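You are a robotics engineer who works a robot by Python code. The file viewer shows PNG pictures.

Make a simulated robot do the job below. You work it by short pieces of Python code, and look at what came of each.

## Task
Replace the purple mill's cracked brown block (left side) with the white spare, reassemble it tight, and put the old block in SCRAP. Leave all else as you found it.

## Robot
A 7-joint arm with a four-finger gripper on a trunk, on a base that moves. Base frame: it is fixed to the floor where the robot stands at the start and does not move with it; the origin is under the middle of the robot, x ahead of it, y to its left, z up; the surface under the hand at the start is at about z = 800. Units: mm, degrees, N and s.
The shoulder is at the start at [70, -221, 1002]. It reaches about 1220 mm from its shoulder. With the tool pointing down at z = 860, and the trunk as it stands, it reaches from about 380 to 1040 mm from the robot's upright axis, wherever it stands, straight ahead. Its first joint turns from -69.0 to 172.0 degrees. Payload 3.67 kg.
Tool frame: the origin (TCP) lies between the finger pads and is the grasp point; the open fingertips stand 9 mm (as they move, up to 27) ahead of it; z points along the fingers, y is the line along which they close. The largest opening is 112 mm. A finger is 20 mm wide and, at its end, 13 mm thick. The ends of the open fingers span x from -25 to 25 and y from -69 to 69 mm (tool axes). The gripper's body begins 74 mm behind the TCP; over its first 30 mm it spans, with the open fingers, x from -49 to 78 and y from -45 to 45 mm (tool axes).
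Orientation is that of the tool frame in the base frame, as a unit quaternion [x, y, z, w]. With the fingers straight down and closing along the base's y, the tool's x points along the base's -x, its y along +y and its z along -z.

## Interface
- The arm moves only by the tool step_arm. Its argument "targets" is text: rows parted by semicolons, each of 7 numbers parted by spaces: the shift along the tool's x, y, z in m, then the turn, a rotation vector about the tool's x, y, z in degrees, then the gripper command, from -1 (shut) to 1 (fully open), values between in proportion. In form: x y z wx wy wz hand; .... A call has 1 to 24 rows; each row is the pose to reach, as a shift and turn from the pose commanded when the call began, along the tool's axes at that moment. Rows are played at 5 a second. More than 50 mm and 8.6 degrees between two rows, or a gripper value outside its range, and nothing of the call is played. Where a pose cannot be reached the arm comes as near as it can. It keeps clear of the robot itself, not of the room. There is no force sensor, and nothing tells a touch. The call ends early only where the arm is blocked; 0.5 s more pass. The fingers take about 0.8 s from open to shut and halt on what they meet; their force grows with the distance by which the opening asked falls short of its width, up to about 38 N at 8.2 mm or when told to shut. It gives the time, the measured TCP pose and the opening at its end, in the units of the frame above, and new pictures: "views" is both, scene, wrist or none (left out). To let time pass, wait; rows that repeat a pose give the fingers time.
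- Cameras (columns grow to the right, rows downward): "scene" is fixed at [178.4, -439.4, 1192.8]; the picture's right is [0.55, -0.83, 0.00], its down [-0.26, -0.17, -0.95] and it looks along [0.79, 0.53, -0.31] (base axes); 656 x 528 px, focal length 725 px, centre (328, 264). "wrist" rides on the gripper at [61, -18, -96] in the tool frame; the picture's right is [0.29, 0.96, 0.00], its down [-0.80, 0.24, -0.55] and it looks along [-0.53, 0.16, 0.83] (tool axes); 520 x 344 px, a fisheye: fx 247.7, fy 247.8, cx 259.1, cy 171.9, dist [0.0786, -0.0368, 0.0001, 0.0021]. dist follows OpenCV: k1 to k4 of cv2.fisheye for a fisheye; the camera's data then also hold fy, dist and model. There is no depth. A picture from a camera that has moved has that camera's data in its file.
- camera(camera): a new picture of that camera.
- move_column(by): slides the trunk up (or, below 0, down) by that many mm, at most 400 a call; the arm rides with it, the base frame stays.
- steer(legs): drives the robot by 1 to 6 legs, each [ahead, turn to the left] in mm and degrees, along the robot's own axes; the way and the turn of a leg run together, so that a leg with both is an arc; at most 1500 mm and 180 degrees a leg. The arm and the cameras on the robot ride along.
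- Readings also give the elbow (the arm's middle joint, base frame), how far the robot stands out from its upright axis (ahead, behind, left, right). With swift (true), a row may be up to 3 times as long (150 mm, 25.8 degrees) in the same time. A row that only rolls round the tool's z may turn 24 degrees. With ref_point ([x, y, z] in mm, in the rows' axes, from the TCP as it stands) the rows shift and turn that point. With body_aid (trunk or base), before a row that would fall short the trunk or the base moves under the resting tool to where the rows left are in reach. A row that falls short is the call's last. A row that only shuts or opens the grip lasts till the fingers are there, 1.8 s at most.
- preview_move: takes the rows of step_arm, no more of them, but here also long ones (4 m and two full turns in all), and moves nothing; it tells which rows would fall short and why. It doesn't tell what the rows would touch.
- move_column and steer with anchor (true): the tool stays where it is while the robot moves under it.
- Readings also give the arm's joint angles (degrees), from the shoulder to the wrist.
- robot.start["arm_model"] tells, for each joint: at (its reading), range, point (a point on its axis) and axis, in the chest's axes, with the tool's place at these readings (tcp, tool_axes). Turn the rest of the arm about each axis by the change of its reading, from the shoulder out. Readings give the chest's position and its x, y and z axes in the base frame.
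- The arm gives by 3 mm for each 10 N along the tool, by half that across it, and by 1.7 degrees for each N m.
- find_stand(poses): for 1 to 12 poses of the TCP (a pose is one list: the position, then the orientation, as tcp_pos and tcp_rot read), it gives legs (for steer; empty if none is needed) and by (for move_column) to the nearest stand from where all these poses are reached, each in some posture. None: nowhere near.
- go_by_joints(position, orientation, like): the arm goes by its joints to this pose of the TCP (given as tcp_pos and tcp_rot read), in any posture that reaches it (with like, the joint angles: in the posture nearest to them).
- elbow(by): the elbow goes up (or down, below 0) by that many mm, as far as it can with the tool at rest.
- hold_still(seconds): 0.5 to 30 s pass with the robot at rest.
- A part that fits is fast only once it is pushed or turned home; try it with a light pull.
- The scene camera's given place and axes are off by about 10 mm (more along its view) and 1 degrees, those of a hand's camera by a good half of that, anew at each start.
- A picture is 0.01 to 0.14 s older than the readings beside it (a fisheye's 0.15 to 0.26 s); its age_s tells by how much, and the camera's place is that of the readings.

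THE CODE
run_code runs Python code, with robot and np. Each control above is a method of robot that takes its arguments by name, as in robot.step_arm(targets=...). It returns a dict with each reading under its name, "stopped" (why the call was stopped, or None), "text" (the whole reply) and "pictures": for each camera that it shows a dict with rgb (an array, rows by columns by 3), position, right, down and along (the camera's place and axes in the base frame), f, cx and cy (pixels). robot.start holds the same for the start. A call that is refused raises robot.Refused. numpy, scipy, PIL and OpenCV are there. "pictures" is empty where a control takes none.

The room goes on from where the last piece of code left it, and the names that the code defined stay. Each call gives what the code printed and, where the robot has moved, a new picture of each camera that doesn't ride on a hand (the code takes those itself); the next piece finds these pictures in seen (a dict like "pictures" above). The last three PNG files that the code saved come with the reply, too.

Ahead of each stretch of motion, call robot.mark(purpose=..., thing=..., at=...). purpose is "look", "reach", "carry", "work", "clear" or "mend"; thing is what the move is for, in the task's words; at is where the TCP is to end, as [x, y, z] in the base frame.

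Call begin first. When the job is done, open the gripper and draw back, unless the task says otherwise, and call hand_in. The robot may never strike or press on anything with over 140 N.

Request:
begin()

```text
The code runs in /workdir/runs/start0.
time: 0.0
tcp_pos: [701.6, -214.5, 1110.1]
tcp_rot: [0.0, 1.0, -0.001, 0.0]
gripper_width: 112.0
joint angles: [164.1, 0.1, 1.0, 97.8, -0.4, -66.3, 1.1]
elbow: [247.6, -222.7, 1492.1]
trunk travel left (down, up): [-450.0, 390.0]
robot x, y, heading: [2.9, 0.7, 0.0]
stands out: [752.0, 280.0, 300.0, 300.0]
chest position: [0.2, -0.7, 1002.5]
chest axes: [[1.0, 0.0, -0.0002], [0.0, 1.0, 0.0003], [0.0002, -0.0003, 1.0]]
at 0 s; pictures: scene
```

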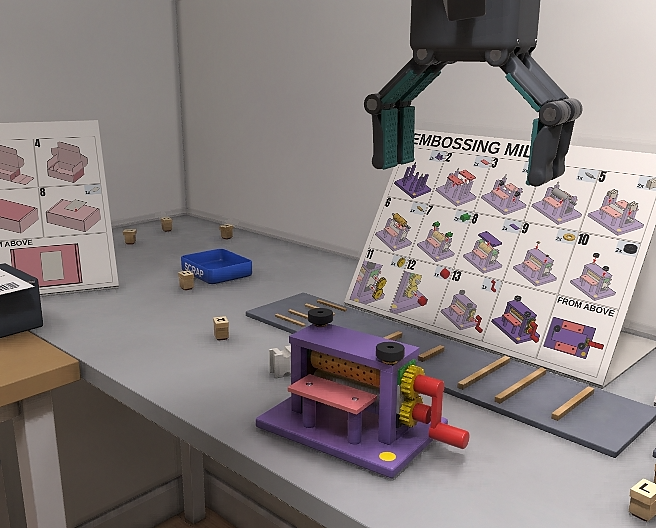

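```python
import numpy as np, cv2, os
from PIL import Image
print(robot.start.keys())
print(robot.start['text'])
print(robot.start['arm_model'])
s=robot.camera(camera='scene'); w=robot.camera(camera='wrist')
print(s['text']); print(w['text'])
S=s['pictures']['scene']; W=w['pictures']['wrist']
print({k:v for k,v in S.items() if k!='rgb'}); print({k:v for k,v in W.items() if k!='rgb'})
def crop(img,x0,y0,x1,y1,k,name):
    a=img[y0:y1,x0:x1]
    Image.fromarray(cv2.resize(a,None,fx=k,fy=k,interpolation=cv2.INTER_CUBIC)).save(name)
crop(S['rgb'],240,290,490,490,4.5,'a.png')
crop(S['rgb'],340,120,656,400,4,'b.png')
crop(W['rgb'],0,0,520,344,2,'c.png')
```

```text
dict_keys(['stopped', 'text', 'time', 'tcp_pos', 'tcp_rot', 'gripper_width', 'joint angles', 'elbow', 'trunk travel left (down, up)', 'robot x, y, heading', 'stands out', 'chest position', 'chest axes', 'pictures', 'arm_model'])
time: 0.0
tcp_pos: [701.6, -214.5, 1110.1]
tcp_rot: [0.0, 1.0, -0.001, 0.0]
gripper_width: 112.0
joint angles: [164.1, 0.1, 1.0, 97.8, -0.4, -66.3, 1.1]
elbow: [247.6, -222.7, 1492.1]
trunk travel left (down, up): [-450.0, 390.0]
robot x, y, heading: [2.9, 0.7, 0.0]
stands out: [752.0, 280.0, 300.0, 300.0]
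chest position: [0.2, -0.7, 1002.5]
chest axes: [[1.0, 0.0, -0.0002], [0.0, 1.0, 0.0003], [0.0002, -0.0003, 1.0]]
{'at': [164.08, 0.14, 0.96, 97.81, -0.44, -66.27, 1.06], 'range': [[-66.0, 170.0], [-23.0, 147.0], [-147.0, 147.0], [2.0, 144.0], [-164.0, 164.0], [-115.0, 115.0], [-172.0, 172.0]], 'point': [[69.8, -135.9, 0.1], [69.8, -221.2, 0.2], [112.6, -221.5, 150.2], [247.6, -221.7, 490.2], [402.9, -219.2, 461.9], [701.7, -213.7, 330.6], [701.7, -213.7, 275.6]], 'axis': [[0.0, -1.0, 0.0003], [0.9617, -0.0001, -0.2742], [0.2742, -0.0022, 0.9617], [-0.0154, 0.9999, 0.0067], [0.9154, 0.0168, -0.4022], [0.0185, -0.9998, 0.0003], [0.0002, -0.0003, -1.0]], 'slides': [False, False, False, False, False, False, False], 'tcp': [701.7, -213.7, 109.1], 'tool_axes': [[-1.0, 0.0, -0.0002], [0.0, 1.0, -0.0003], [0.0002, -0.0003, -1.0]]}
taken
taken
{'position': array([ 178.4, -439.4, 1192.8]), 'right': array([ 0.5546, -0.8321,  0.    ]), 'down': array([-0.2558, -0.1705, -0.9516]), 'along': array([ 0.7918,  0.5277, -0.3074]), 'f': 725.3, 'cx': 328.0, 'cy': 264.0, 'age_s': 0.066}
{'position': array([ 641.8, -233.4, 1206.8]), 'right': array([-2.891e-01,  9.573e-01, -4.000e-04]), 'down': array([0.7971, 0.241 , 0.5537]), 'along': array([ 0.5302,  0.1598, -0.8327]), 'f': 247.7, 'cx': 259.1, 'cy': 171.9, 'fy': 247.8, 'dist': array([ 0.0786, -0.0368,  0.0001,  0.0021]), 'model': 'fisheye', 'age_s': 0.218}
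at 0 s; pictures: a.png, b.png, c.png
```

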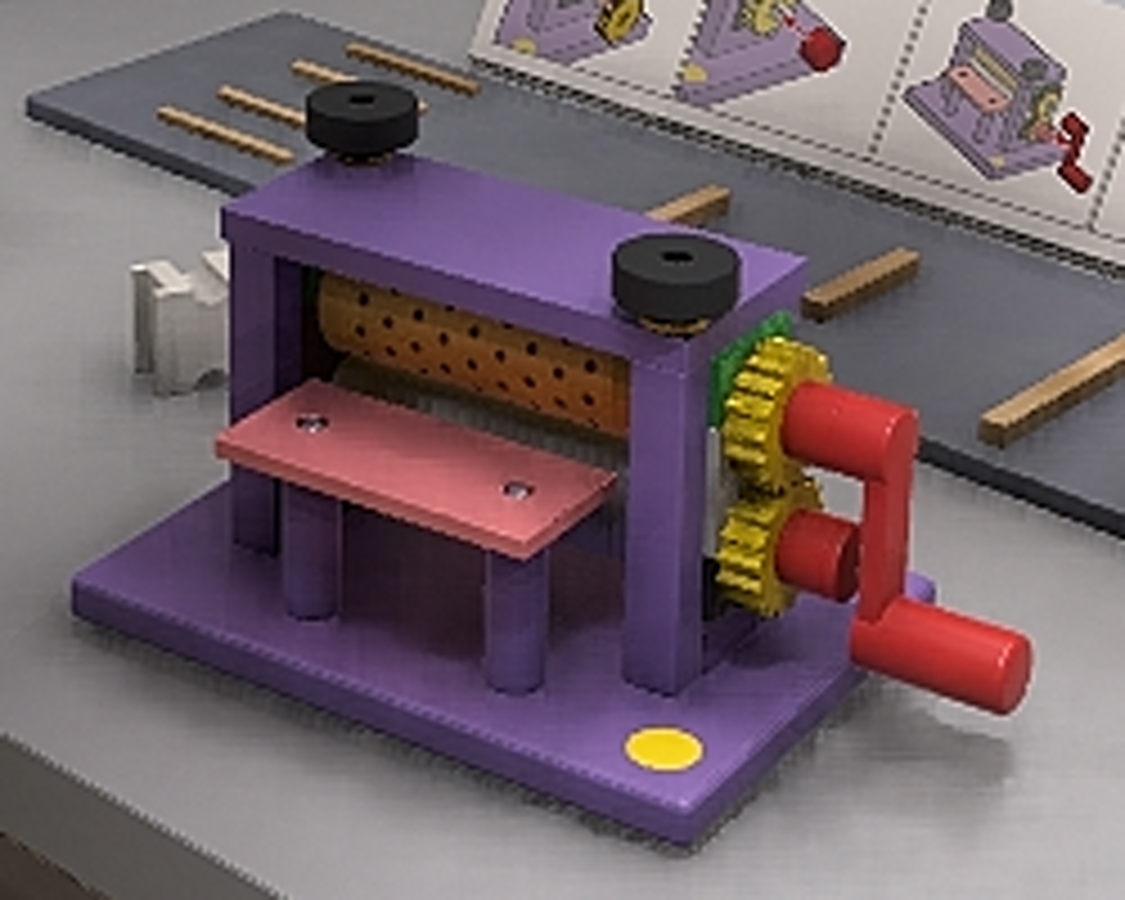

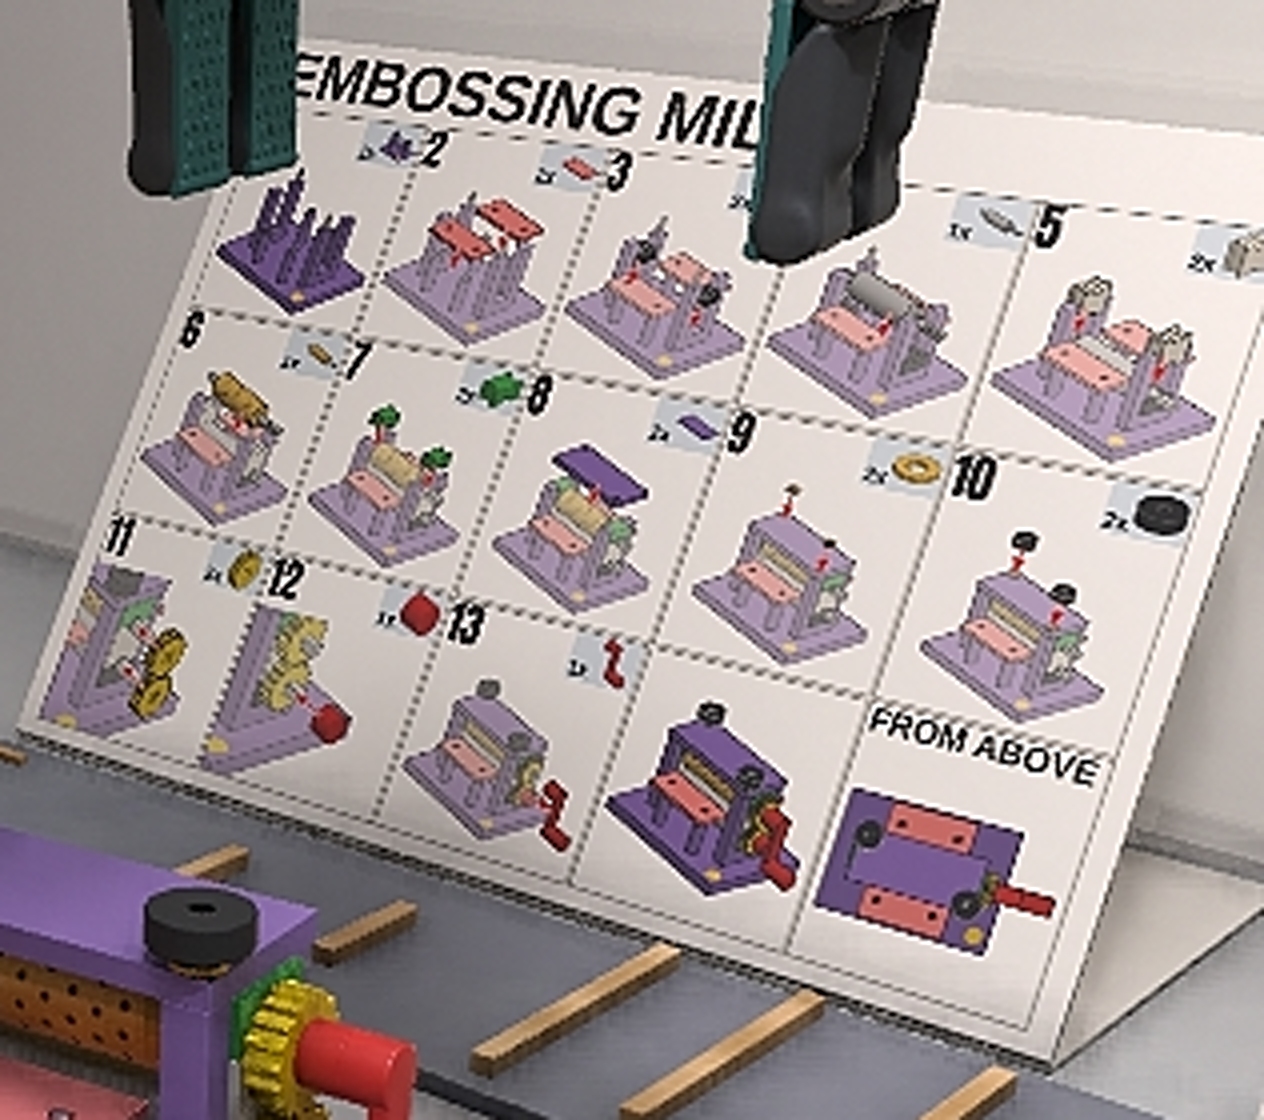

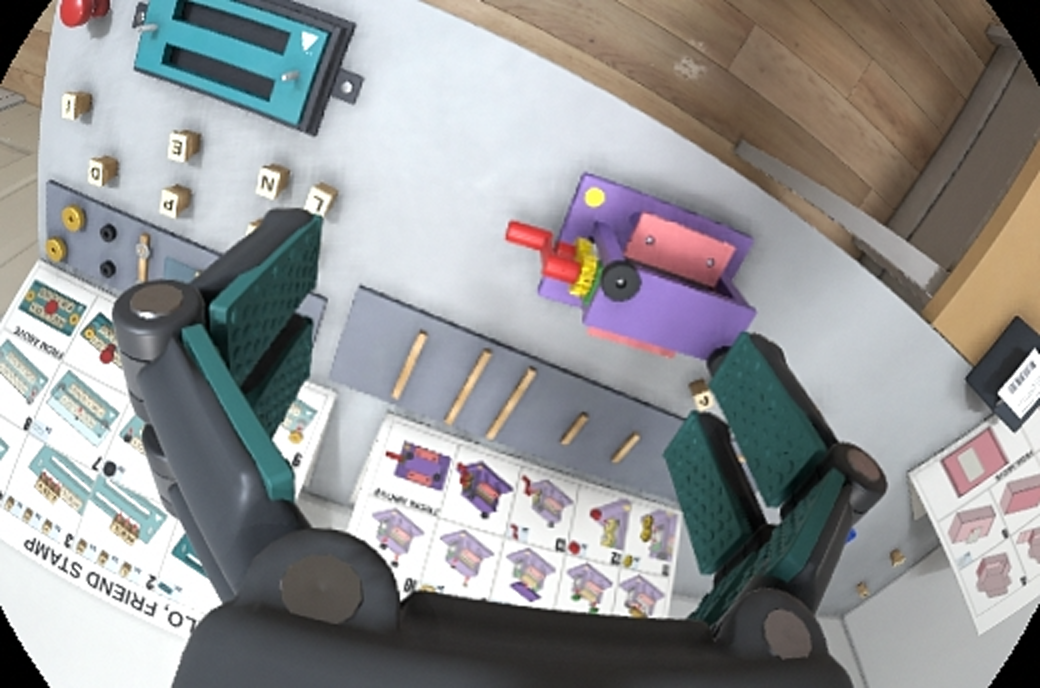

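```python
from scipy.spatial.transform import Rotation as Rot
def ray(P,u,v):
    if P.get('model')=='fisheye':
        K=np.array([[P['f'],0,P['cx']],[0,P['fy'],P['cy']],[0,0,1]])
        x=(u-P['cx'])/P['f']; y=(v-P['cy'])/P['fy']; td=np.hypot(x,y); th=td; k=P['dist']
        for _ in range(30):
            th=th-(th*(1+k[0]*th**2+k[1]*th**4+k[2]*th**6+k[3]*th**8)-td)/(1+3*k[0]*th**2+5*k[1]*th**4+7*k[2]*th**6+9*k[3]*th**8)
        d=np.array([np.sin(th)*x/max(td,1e-9),np.sin(th)*y/max(td,1e-9),np.cos(th)])
    else:
        d=np.array([(u-P['cx'])/P['f'],(v-P['cy'])/P['f'],1.])
    d=d[0]*P['right']+d[1]*P['down']+d[2]*P['along']
    return np.array(P['position'],float),d/np.linalg.norm(d)
def proj(P,X):
    X=np.asarray(X,float); d=X-P['position']
    x=d@P['right']; y=d@P['down']; z=d@P['along']
    if P.get('model')=='fisheye':
        r=np.hypot(x,y); th=np.arctan2(r,z); k=P['dist']
        td=th*(1+k[0]*th**2+k[1]*th**4+k[2]*th**6+k[3]*th**8)
        return np.stack([P['cx']+P['f']*td*x/np.maximum(r,1e-9),P['cy']+P['fy']*td*y/np.maximum(r,1e-9)],-1)
    return np.stack([P['cx']+P['f']*x/z,P['cy']+P['f']*y/z],-1)
def onz(P,u,v,z):
    o,d=ray(P,u,v); return o+d*(z-o[2])/d[2]
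def tri(obs):
    A=np.zeros((3,3));b=np.zeros(3);rs=[ray(*o) for o in obs]
    for o,d in rs:
        M=np.eye(3)-np.outer(d,d);A+=M;b+=M@o
    X=np.linalg.solve(A,b)
    return X,[round(float(np.linalg.norm(np.cross(X-o,d))),1) for o,d in rs]
np.set_printoptions(precision=1,suppress=True)
def sa(u,v): return (240+(u+.5)/4.5-.5,290+(v+.5)/4.5-.5)
for n,a,b in [('dot',(664,749),(595,197)),('nutR',(677,258),(621,283)),('scrR',(517,489),(650,240)),('scrL',(311,423),(711,262)),('baseFR',(688,812),(584,173)),('baseFL',(72,580),(753,237)),('topFL',(222,208),(756,310)),('topBR',(806,260),(583,320))]:
    print(n,tri([(S,*sa(*a)),(W,(b[0]+.5)/2-.5,(b[1]+.5)/2-.5)]))
print('spare',onz(S,*sa(190,395),800),'scrap',onz(S,218,272,800))
crop(W['rgb'],240,70,400,200,7,'c.png')
crop(S['rgb'],470,170,656,300,7,'a.png')
crop(S['rgb'],345,180,510,340,7,'b.png')
```

```text
dot (array([ 744.2, -133.3,  781.2]), [1.0, 1.0])
nutR (array([ 773. , -117.4,  887.2]), [1.0, 1.0])
scrR (array([752.3, -88.6, 829.9]), [1.2, 1.2])
scrL (array([753.3, -29.3, 829.7]), [1.8, 1.8])
baseFR (array([ 726.8, -149.5,  780.4]), [0.6, 0.6])
baseFL (array([729.4,  26.6, 780.9]), [1.7, 1.7])
topFL (array([765.9,   5.7, 872.9]), [1.8, 1.8])
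topBR (array([ 818.5, -127.8,  872. ]), [0.6, 0.6])
spare [795.4  37.7 800. ] scrap [1049.4  366.2  800. ]
at 0 s; pictures: c.png, a.png, b.png
```

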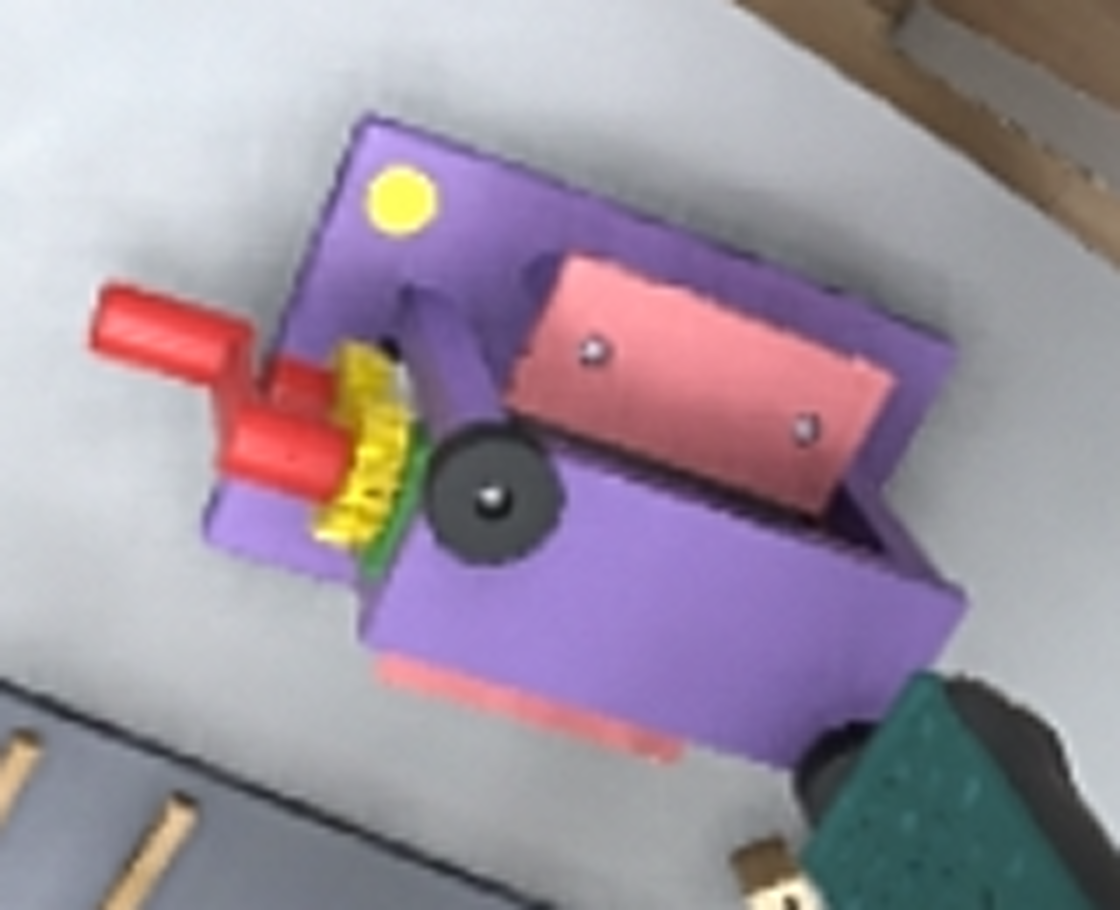

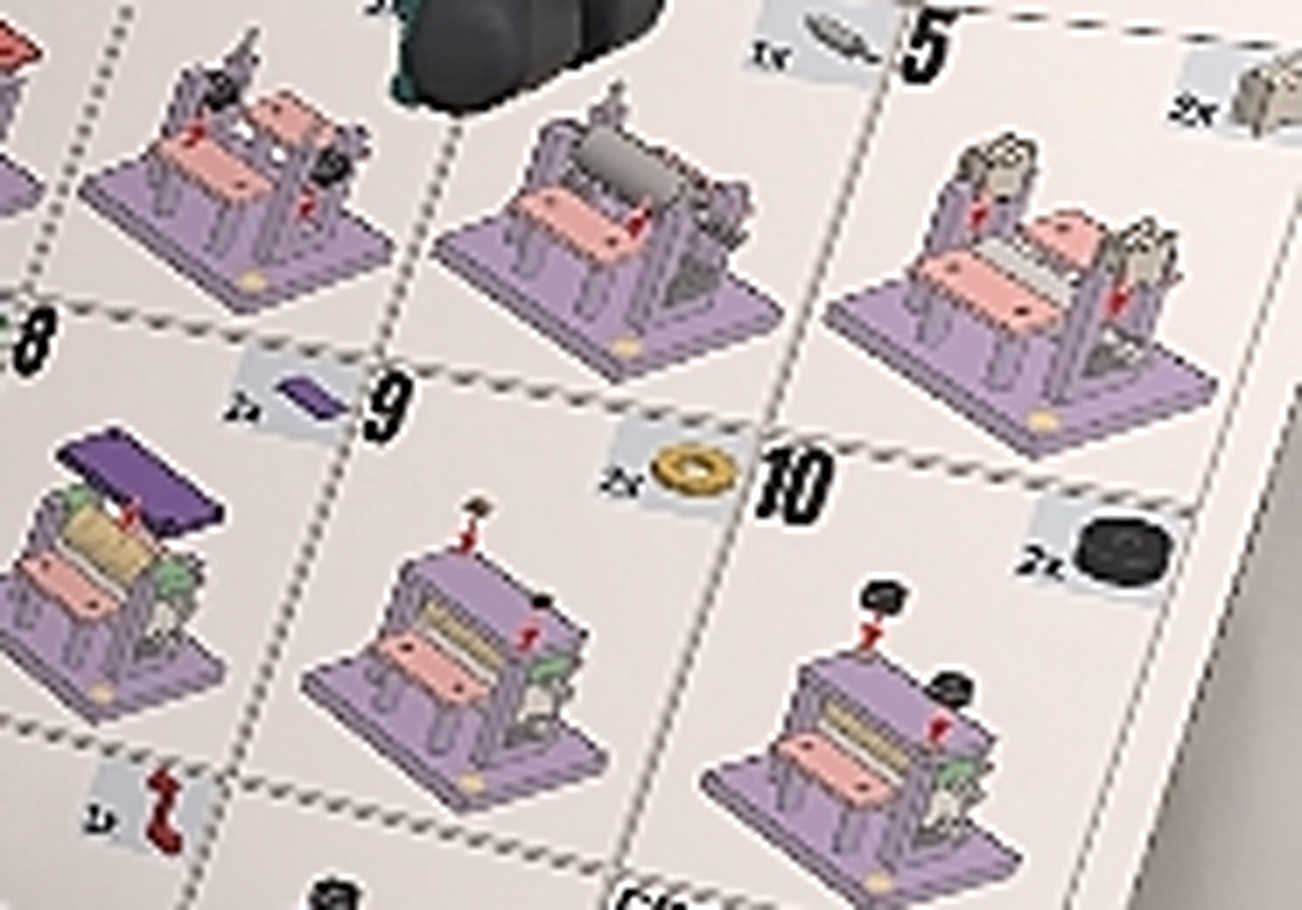

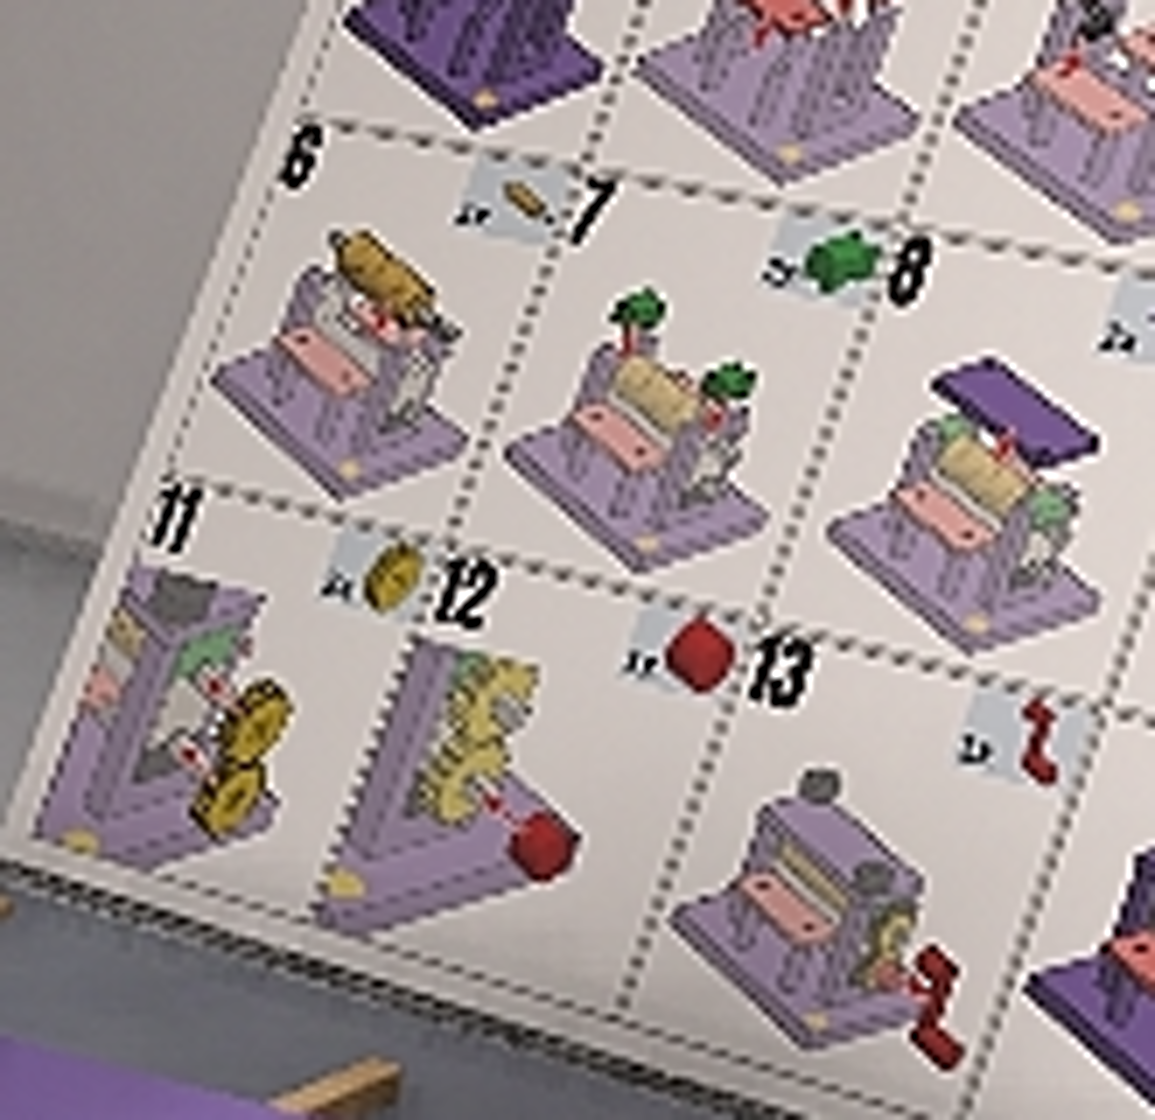

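```python
zt=771
for n,p in [('spare',sa(185,392)),('scrap',(218,274)),('matFL',(246,314)),('matBL',(304,293)),('matFR',(616,457)),('J',(221,338)),('L',(643,517)),('c1',(186,289)),('edge1',(0,301)),('edge2',(78,360)),('edge3',(315,527)),('sheetL',(345,303)),('sheetR',(603,387))]:
    print(n,onz(S,*p,zt))
for n,p in [('r1a',sa(162,113)),('r1b',sa(290,157)),('r2a',sa(222,93)),('r3a',sa(296,66)),('r4a',sa(350,50)),('r4b',sa(478,90)),('s2a',(420,358)),('s2b',(442,347)),('l1a',(461,385)),('l1b',(508,358)),('l2a',(498,398)),('l2b',(543,370)),('l3a',(555,415)),('l3b',(591,389))]:
    print(n,onz(S,*p,zt+12))
print('nutL',onz(S,*sa(362,99),887.2))
print(robot.find_stand(poses=[[812,-2,900,0,1,0,0],[773,-117,900,0,1,0,0],[950,250,800,0,1,0,0],[850,80,790,0,1,0,0]])['text'])
print(robot.find_stand(poses=[[812,-2,900,0,1,0,0],[1110,420,830,0,1,0,0]])['text'])
crop(S['rgb'],160,210,360,400,6,'a.png')
```

```text
spare [841.6  75.2 771. ]
scrap [1105.1  418.   771. ]
matFL [982.9 250.4 771. ]
matBL [1110.3  230.2  771. ]
matFR [ 888.6 -325.1  771. ]
J [891.6 220.8 771. ]
L [ 800.8 -368.9  771. ]
c1 [1014.6  409.6  771. ]
edge1 [804.  621.5 771. ]
edge2 [730.1 331.4 771. ]
edge3 [ 623.9 -128.6  771. ]
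sheetL [1108.9  147.6  771. ]
sheetR [1041.  -274.5  771. ]
r1a [982.6 191.7 783. ]
r1b [975.3 133.7 783. ]
r2a [1008.4  185.8  783. ]
r3a [1043.3  179.6  783. ]
r4a [1066.7  172.8  783. ]
r4b [1059.2  114.7  783. ]
s2a [967.1 -58.8 783. ]
s2b [1014.8  -67.9  783. ]
l1a [ 926.4 -134.6  783. ]
l1b [1031.1 -154.8  783. ]
l2a [ 920.1 -184.   783. ]
l2b [1021.7 -204.3  783. ]
l3a [ 917.8 -251.5  783. ]
l3b [1003.2 -268.5  783. ]
nutL [813.7  -5.1 887.2]
legs: [[0.0, 45.0], [212.1, 0.0], [0.0, -45.0]]
by: 0.0
legs: [[0.0, 21.8], [403.9, 0.0], [0.0, -21.8]]
by: 0.0
at 0 s; pictures: scene, a.png
```

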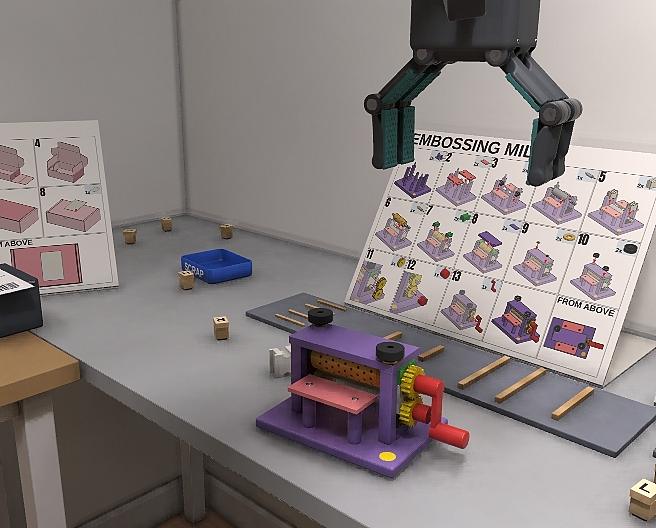

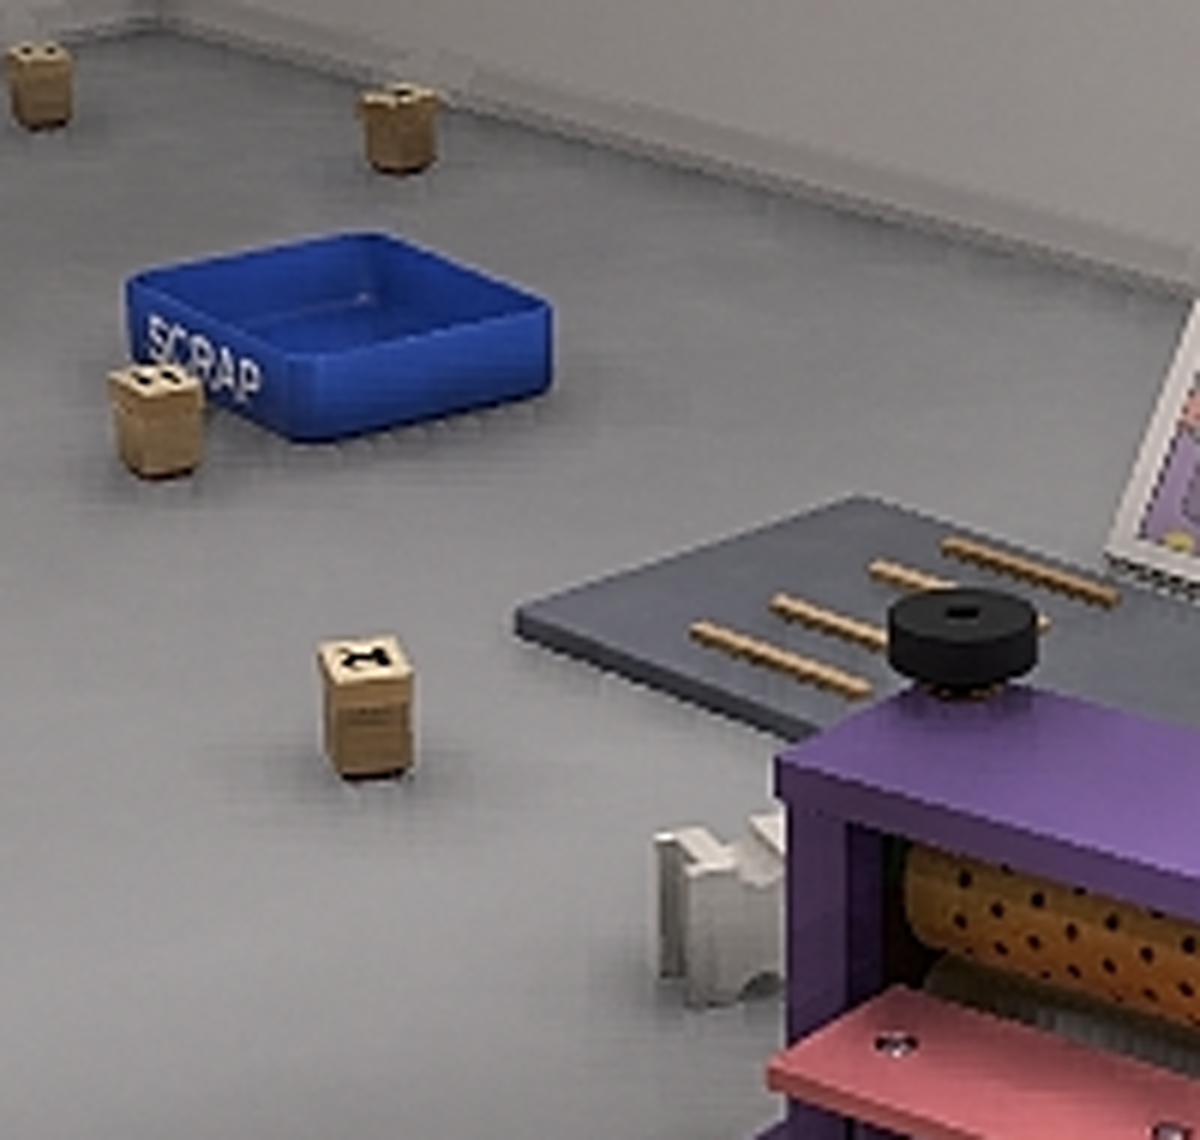

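```python
LOG=[]
def Rz(a): return Rot.from_euler('z',a,degrees=True).as_matrix()
def Ry(a): return Rot.from_euler('y',a,degrees=True).as_matrix()
def Rx(a): return Rot.from_euler('x',a,degrees=True).as_matrix()
R0=np.diag([-1.,1,-1])
def RR(psi): return Rz(psi)@R0
def snap(r,tag=''):
    w=robot.camera(camera='wrist')['pictures']['wrist']; s=robot.camera(camera='scene')['pictures']['scene']
    LOG.append(dict(tag=tag,W=w,S=s,p=np.array(r['tcp_pos'],float),R=Rot.from_quat(r['tcp_rot']).as_matrix(),g=r['gripper_width'],j=r['joint angles']))
    return len(LOG)-1
snap(robot.start,'start')
robot.mark(purpose='reach',thing="the purple mill's right nut",at=[882,-214,1110])
r=robot.steer(legs=[[180,0]])
print(r['text'])
i=snap(r,'drove')
crop(LOG[i]['W']['rgb'],0,0,520,344,2.4,'c.png')
```

```text
time: 1.5
tcp_pos: [878.3, -214.7, 1111.8]
tcp_rot: [0.0, 1.0, -0.001, 0.0]
gripper_width: 112.0
joint angles: [164.1, 0.1, 1.0, 97.8, -0.4, -66.3, 1.1]
elbow: [424.9, -222.6, 1490.1]
trunk travel left (down, up): [-450.0, 390.0]
robot x, y, heading: [178.4, 0.4, -0.1]
stands out: [750.0, 280.0, 300.0, 300.0]
chest position: [178.1, 0.6, 1002.0]
chest axes: [[1.0, -0.0002, 0.0008], [0.0002, 1.0, 0.0002], [-0.0008, -0.0002, 1.0]]
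at 2 s; pictures: scene, c.png
```

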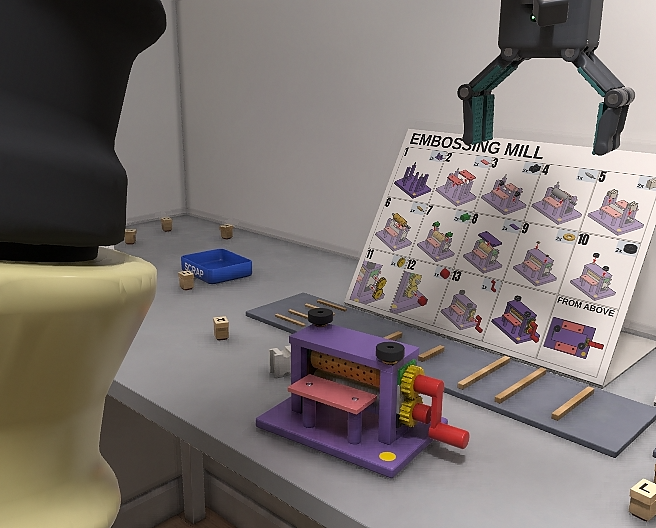

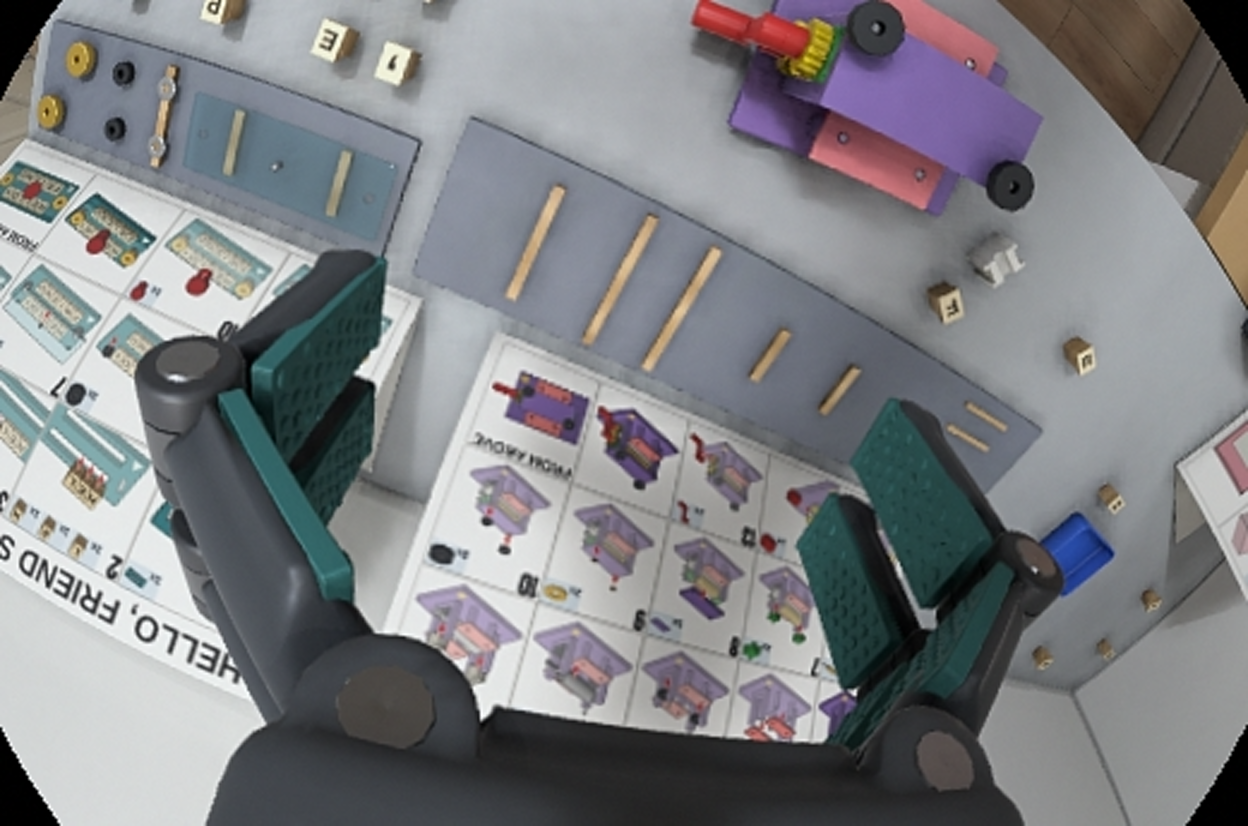

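```python
from scipy.spatial.transform import Slerp
C=dict(p=np.array([878.6,-214.6,1110.8]),R=RR(0),w=112.)
HIST=[]
def mkrows(wps):
    # wps: (pos, R or yaw or None, opening or None, mm per row [, deg per row])
    p,R,w=C['p'].copy(),C['R'].copy(),C['w']; out=[]
    for wp in wps:
        p1=p if wp[0] is None else np.array(wp[0],float)
        R1=R if wp[1] is None else (RR(wp[1]) if np.isscalar(wp[1]) else wp[1])
        w1=w if wp[2] is None else float(wp[2]); st=wp[3]; da=wp[4] if len(wp)>4 else 8.0
        rv=Rot.from_matrix(R.T@R1).as_rotvec()
        n=max(1,int(np.ceil(np.linalg.norm(p1-p)/st-1e-6)),int(np.ceil(np.degrees(np.linalg.norm(rv))/da-1e-6)))
        for k in range(1,n+1):
            t=k/n; out.append((p+(p1-p)*t,R@Rot.from_rotvec(rv*t).as_matrix(),w+(w1-w)*t))
        p,R,w=p1,R1,w1
    return out
def rowtext(rows):
    T=[];prev=np.zeros(3)
    for p,R,w in rows:
        d=C['R'].T@(p-C['p'])/1000; rv=Rot.from_matrix(C['R'].T@R).as_rotvec(degrees=True)
        n=np.linalg.norm(rv)
        if n>1e-6:
            alt=rv-360*rv/n
            if np.linalg.norm(alt-prev)<np.linalg.norm(rv-prev): rv=alt
        prev=rv
        T.append(' '.join('%.6f'%x for x in d)+' '+' '.join('%.4f'%x for x in rv)+' %.4f'%np.clip(2*w/112-1,-1,1))
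    return '; '.join(T)
def yaw(R): return np.degrees(np.arctan2(-R[1,0],-R[0,0]))
def go(wps,tag='',pic=True,quiet=False):
    rows=mkrows(wps)
    for k in range(0,len(rows),24):
        ch=rows[k:k+24]
        r=robot.step_arm(targets=rowtext(ch),views='none')
        if r['stopped']:
            print('STOPPED',r['text']); C['last']=r; raise RuntimeError('stopped')
        C['p'],C['R'],C['w']=ch[-1][0].copy(),ch[-1][1].copy(),ch[-1][2]
    C['last']=r
    Rm=Rot.from_quat(r['tcp_rot']).as_matrix(); e=np.array(r['tcp_pos'])-C['p']; er=Rot.from_matrix(Rm@C['R'].T).as_rotvec(degrees=True)
    HIST.append((tag,C['p'].copy(),C['R'].copy(),C['w'],r['tcp_pos'],r['tcp_rot'],r['gripper_width'],r['joint angles'],r['chest position']))
    i=None
    if pic:
        i=snap(r,tag); LOG[i]['cp']=C['p'].copy(); LOG[i]['cR']=C['R'].copy()
    if not quiet: print(i,tag,'t',r['time'],'cmd',C['p'],'yaw %.1f'%yaw(C['R']),'err',e,'rot',np.round(er,2).tolist(),'w',r['gripper_width'],'j',r['joint angles'],'chz',r['chest position'][2])
    return i
def show(i,name='c.png',k=2.4,box=(0,0,520,344),cam='W'): crop(LOG[i][cam]['rgb'],*box,k,name)
print(robot.preview_move(targets=rowtext([(np.array([800,-150,1020.]),RR(-60),60),(np.array([773,-117,950.]),RR(-150),60),(np.array([773,-117,900.]),RR(-150),60)]))['text'])
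robot.mark(purpose='reach',thing="the purple mill's right nut",at=[773,-117,960])
i=go([([812,-150,1030],-40,70,25)],'in1'); show(i,'a.png')
i=go([([783,-126,985],-95,55,25)],'in2'); show(i,'b.png')
```

```text
every row is in reach
2 in1 t 3.1 cmd [ 812. -150. 1030.] yaw -40.0 err [ 0.4  0.6 -1.7] rot [-0.08, -0.22, -0.13] w 69.6 j [167.2, -12.3, -0.9, 112.0, 14.8, -55.8, 33.6] chz 1002.4
3 in2 t 5.8 cmd [ 783. -126.  985.] yaw -95.0 err [ 1.8 -0.7  0.4] rot [-0.25, -0.07, 0.06] w 55.3 j [167.3, -11.3, 3.8, 117.5, 13.2, -49.7, 92.6] chz 1002.0
at 6 s; pictures: scene, a.png, b.png
```

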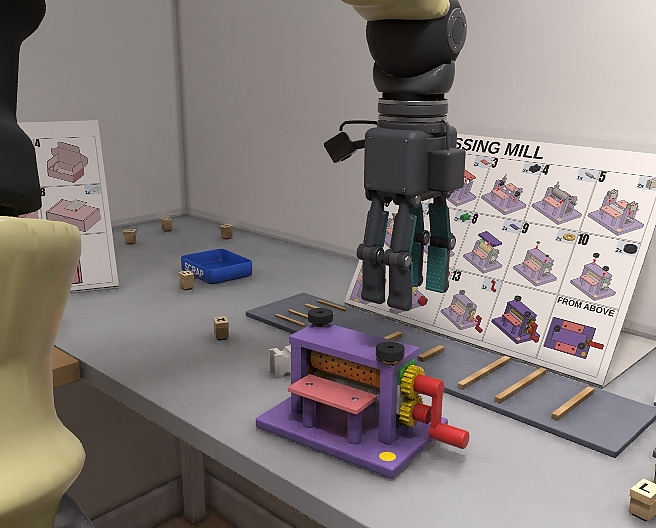

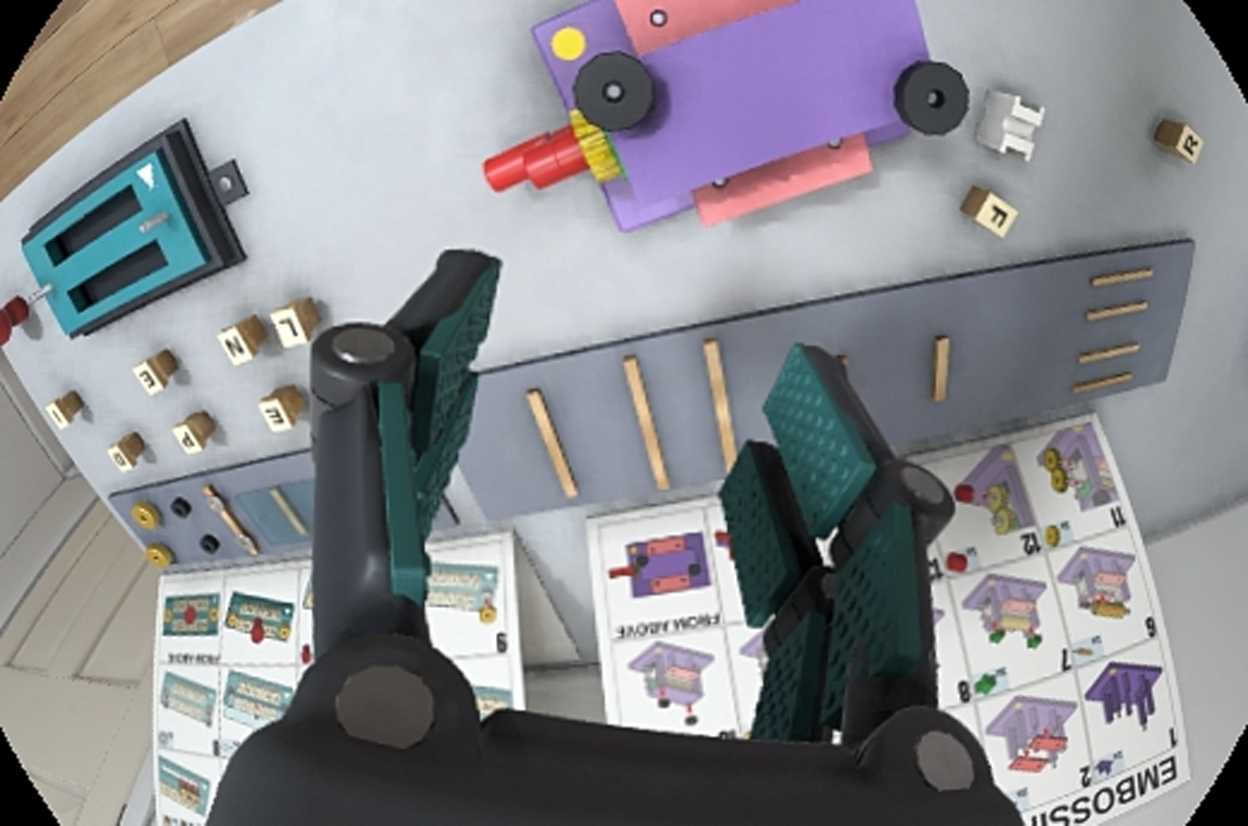

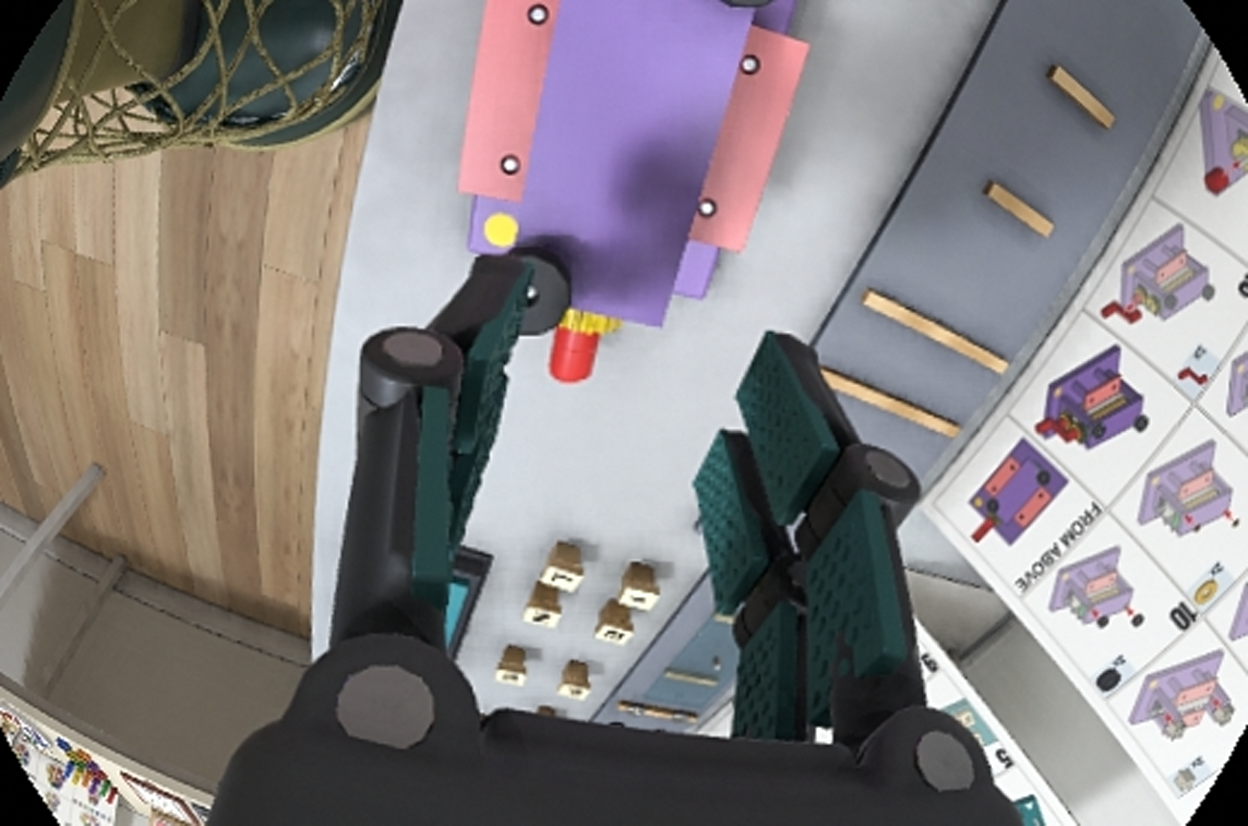

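```python
def zoom(i,cx,cy,hw,hh,k,cam='W',grid=10,gamma=1.0,pts=None,lines=None):
    img=LOG[i][cam]['rgb']; x0=int(cx-hw); y0=int(cy-hh)
    M=np.array([[k,0,-x0*k+(k-1)/2],[0,k,-y0*k+(k-1)/2]],float)
    a=cv2.warpAffine(img,M,(int(2*hw*k),int(2*hh*k)),flags=cv2.INTER_CUBIC)
    if gamma!=1: a=(255*(a/255.)**gamma).astype(np.uint8)
    a=np.ascontiguousarray(a)
    f=lambda u,v:(int(round(((u-x0)*k+(k-1)/2)*16)),int(round(((v-y0)*k+(k-1)/2)*16)))
    if grid:
        for u in range((x0//grid+1)*grid,int(x0+2*hw),grid):
            X=int((u-x0)*k+(k-1)/2); cv2.line(a,(X,0),(X,8),(255,255,0),1); cv2.putText(a,str(u),(X-12,20),0,0.4,(255,0,0),1)
        for v in range((y0//grid+1)*grid,int(y0+2*hh),grid):
            Y=int((v-y0)*k+(k-1)/2); cv2.line(a,(0,Y),(8,Y),(255,255,0),1); cv2.putText(a,str(v),(10,Y+4),0,0.4,(255,0,0),1)
    if pts is not None:
        for u,v in np.reshape(pts,(-1,2)): cv2.circle(a,f(u,v),32,(255,0,0),-1,cv2.LINE_AA,4)
    if lines is not None:
        for L in lines:
            cv2.polylines(a,[np.array([f(u,v) for u,v in L],np.int32)],False,(0,255,255),1,cv2.LINE_AA,4)
    return a
def save(a,name): Image.fromarray(a).save(name)
def u24(u,v): return ((u+.5)/2.4-.5,(v+.5)/2.4-.5)
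print(tri([(LOG[0]['W'],310,141),(LOG[1]['W'],*u24(877,27)),(LOG[2]['W'],*u24(614,91)),(LOG[3]['W'],*u24(531,293))]))
print(tri([(LOG[1]['W'],*u24(1013,186)),(LOG[2]['W'],*u24(935,98)),(S,*sa(362,99))]))
print(tri([(LOG[0]['W'],297.2,98.2),(LOG[2]['W'],*u24(568,44)),(LOG[3]['W'],*u24(501,229))]))
save(zoom(2,415,60,50,40,12),'a.png')
save(zoom(1,410,110,50,40,12),'b.png')
save(zoom(2,250,45,60,45,10),'c.png')
```

```text
(array([ 761.5, -129.6,  924. ]), [3.8, 4.4, 2.7, 3.1])
(array([805.4,  -9.5, 894.8]), [8.3, 5.9, 3.8])
(array([ 735.4, -144.4,  827.3]), [2.8, 4.0, 1.9])
at 6 s; pictures: a.png, b.png, c.png
```

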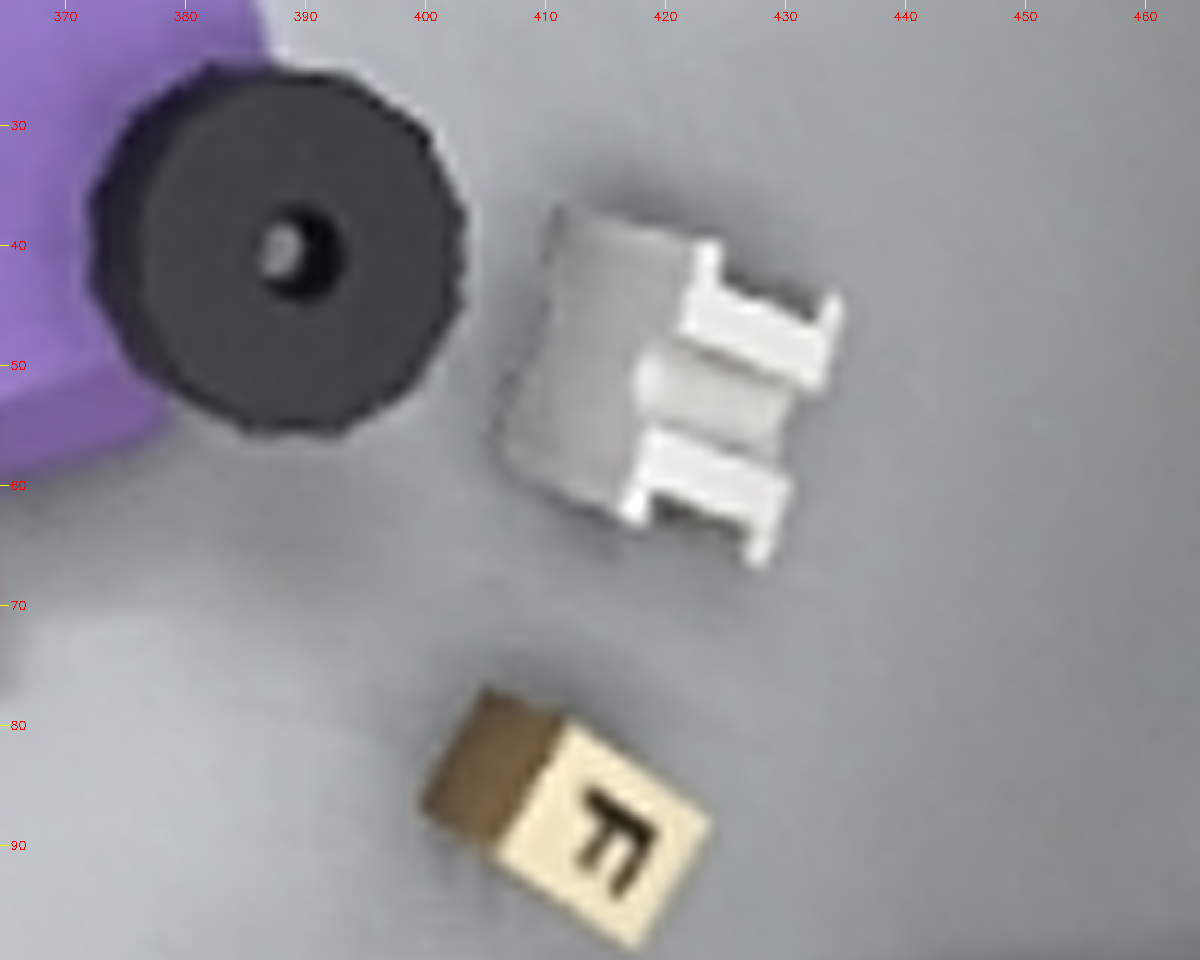

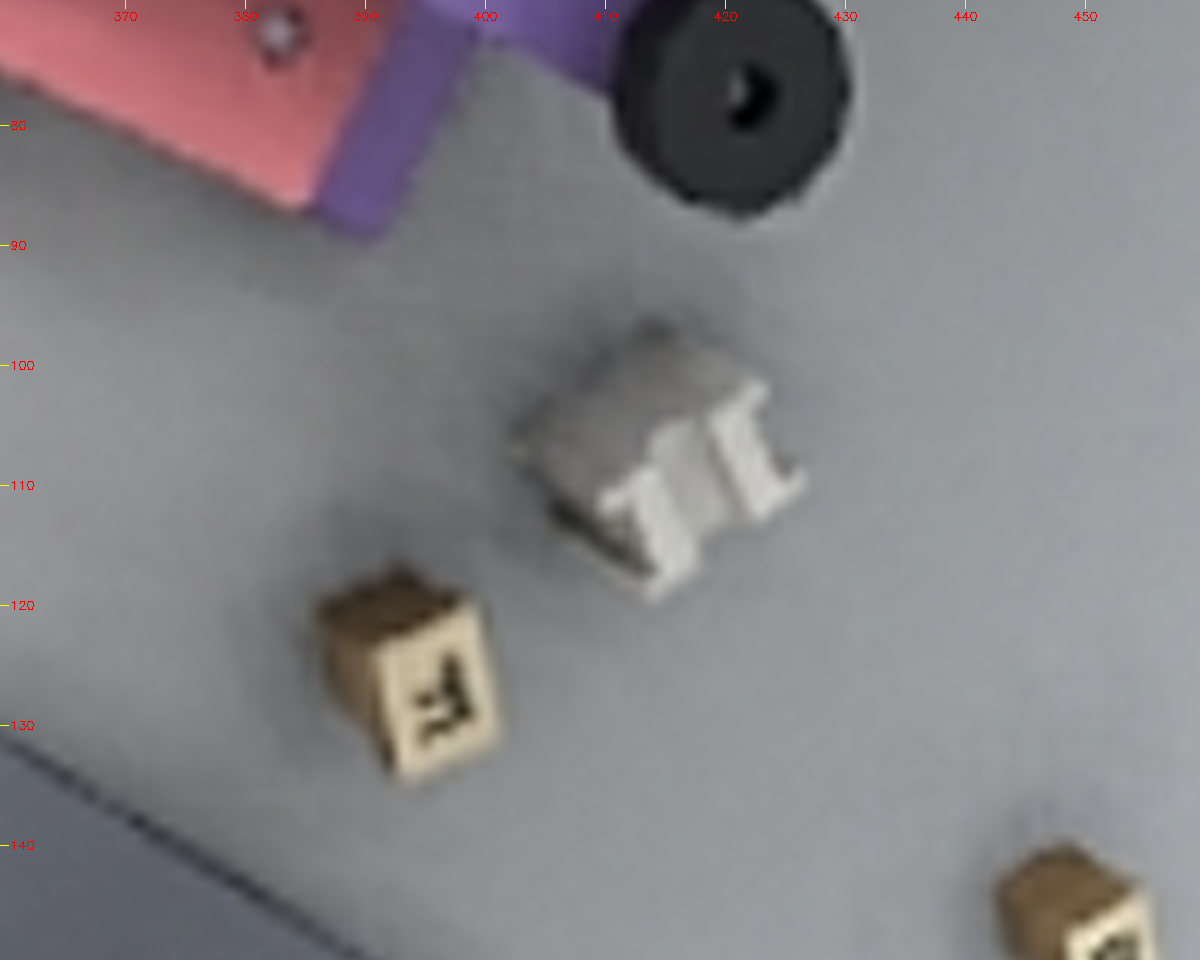

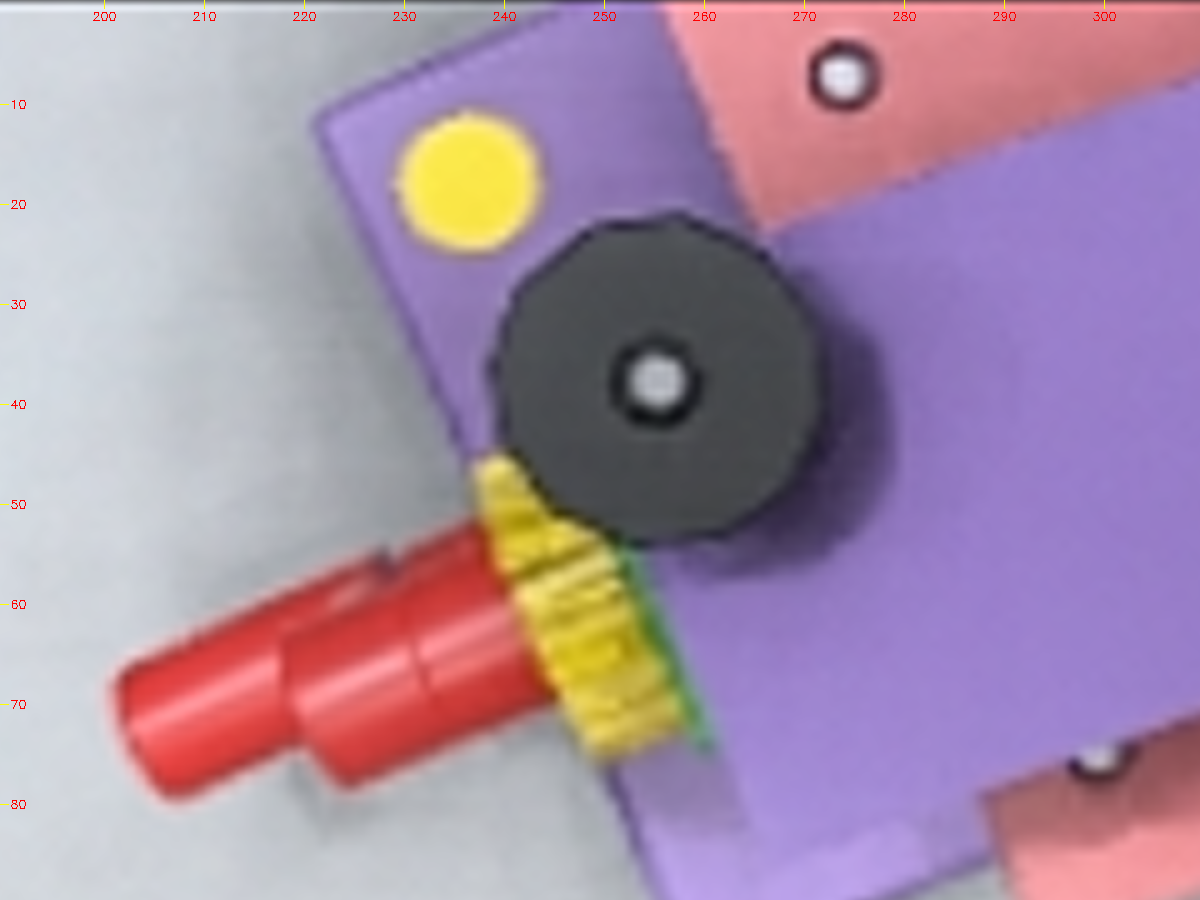

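```python
save(zoom(0,320,135,75,60,8),'a.png')
save(zoom(1,370,50,75,50,8),'b.png')
save(zoom(3,265,80,85,80,7),'c.png')
```

```text
at 6 s; pictures: a.png, b.png, c.png
```

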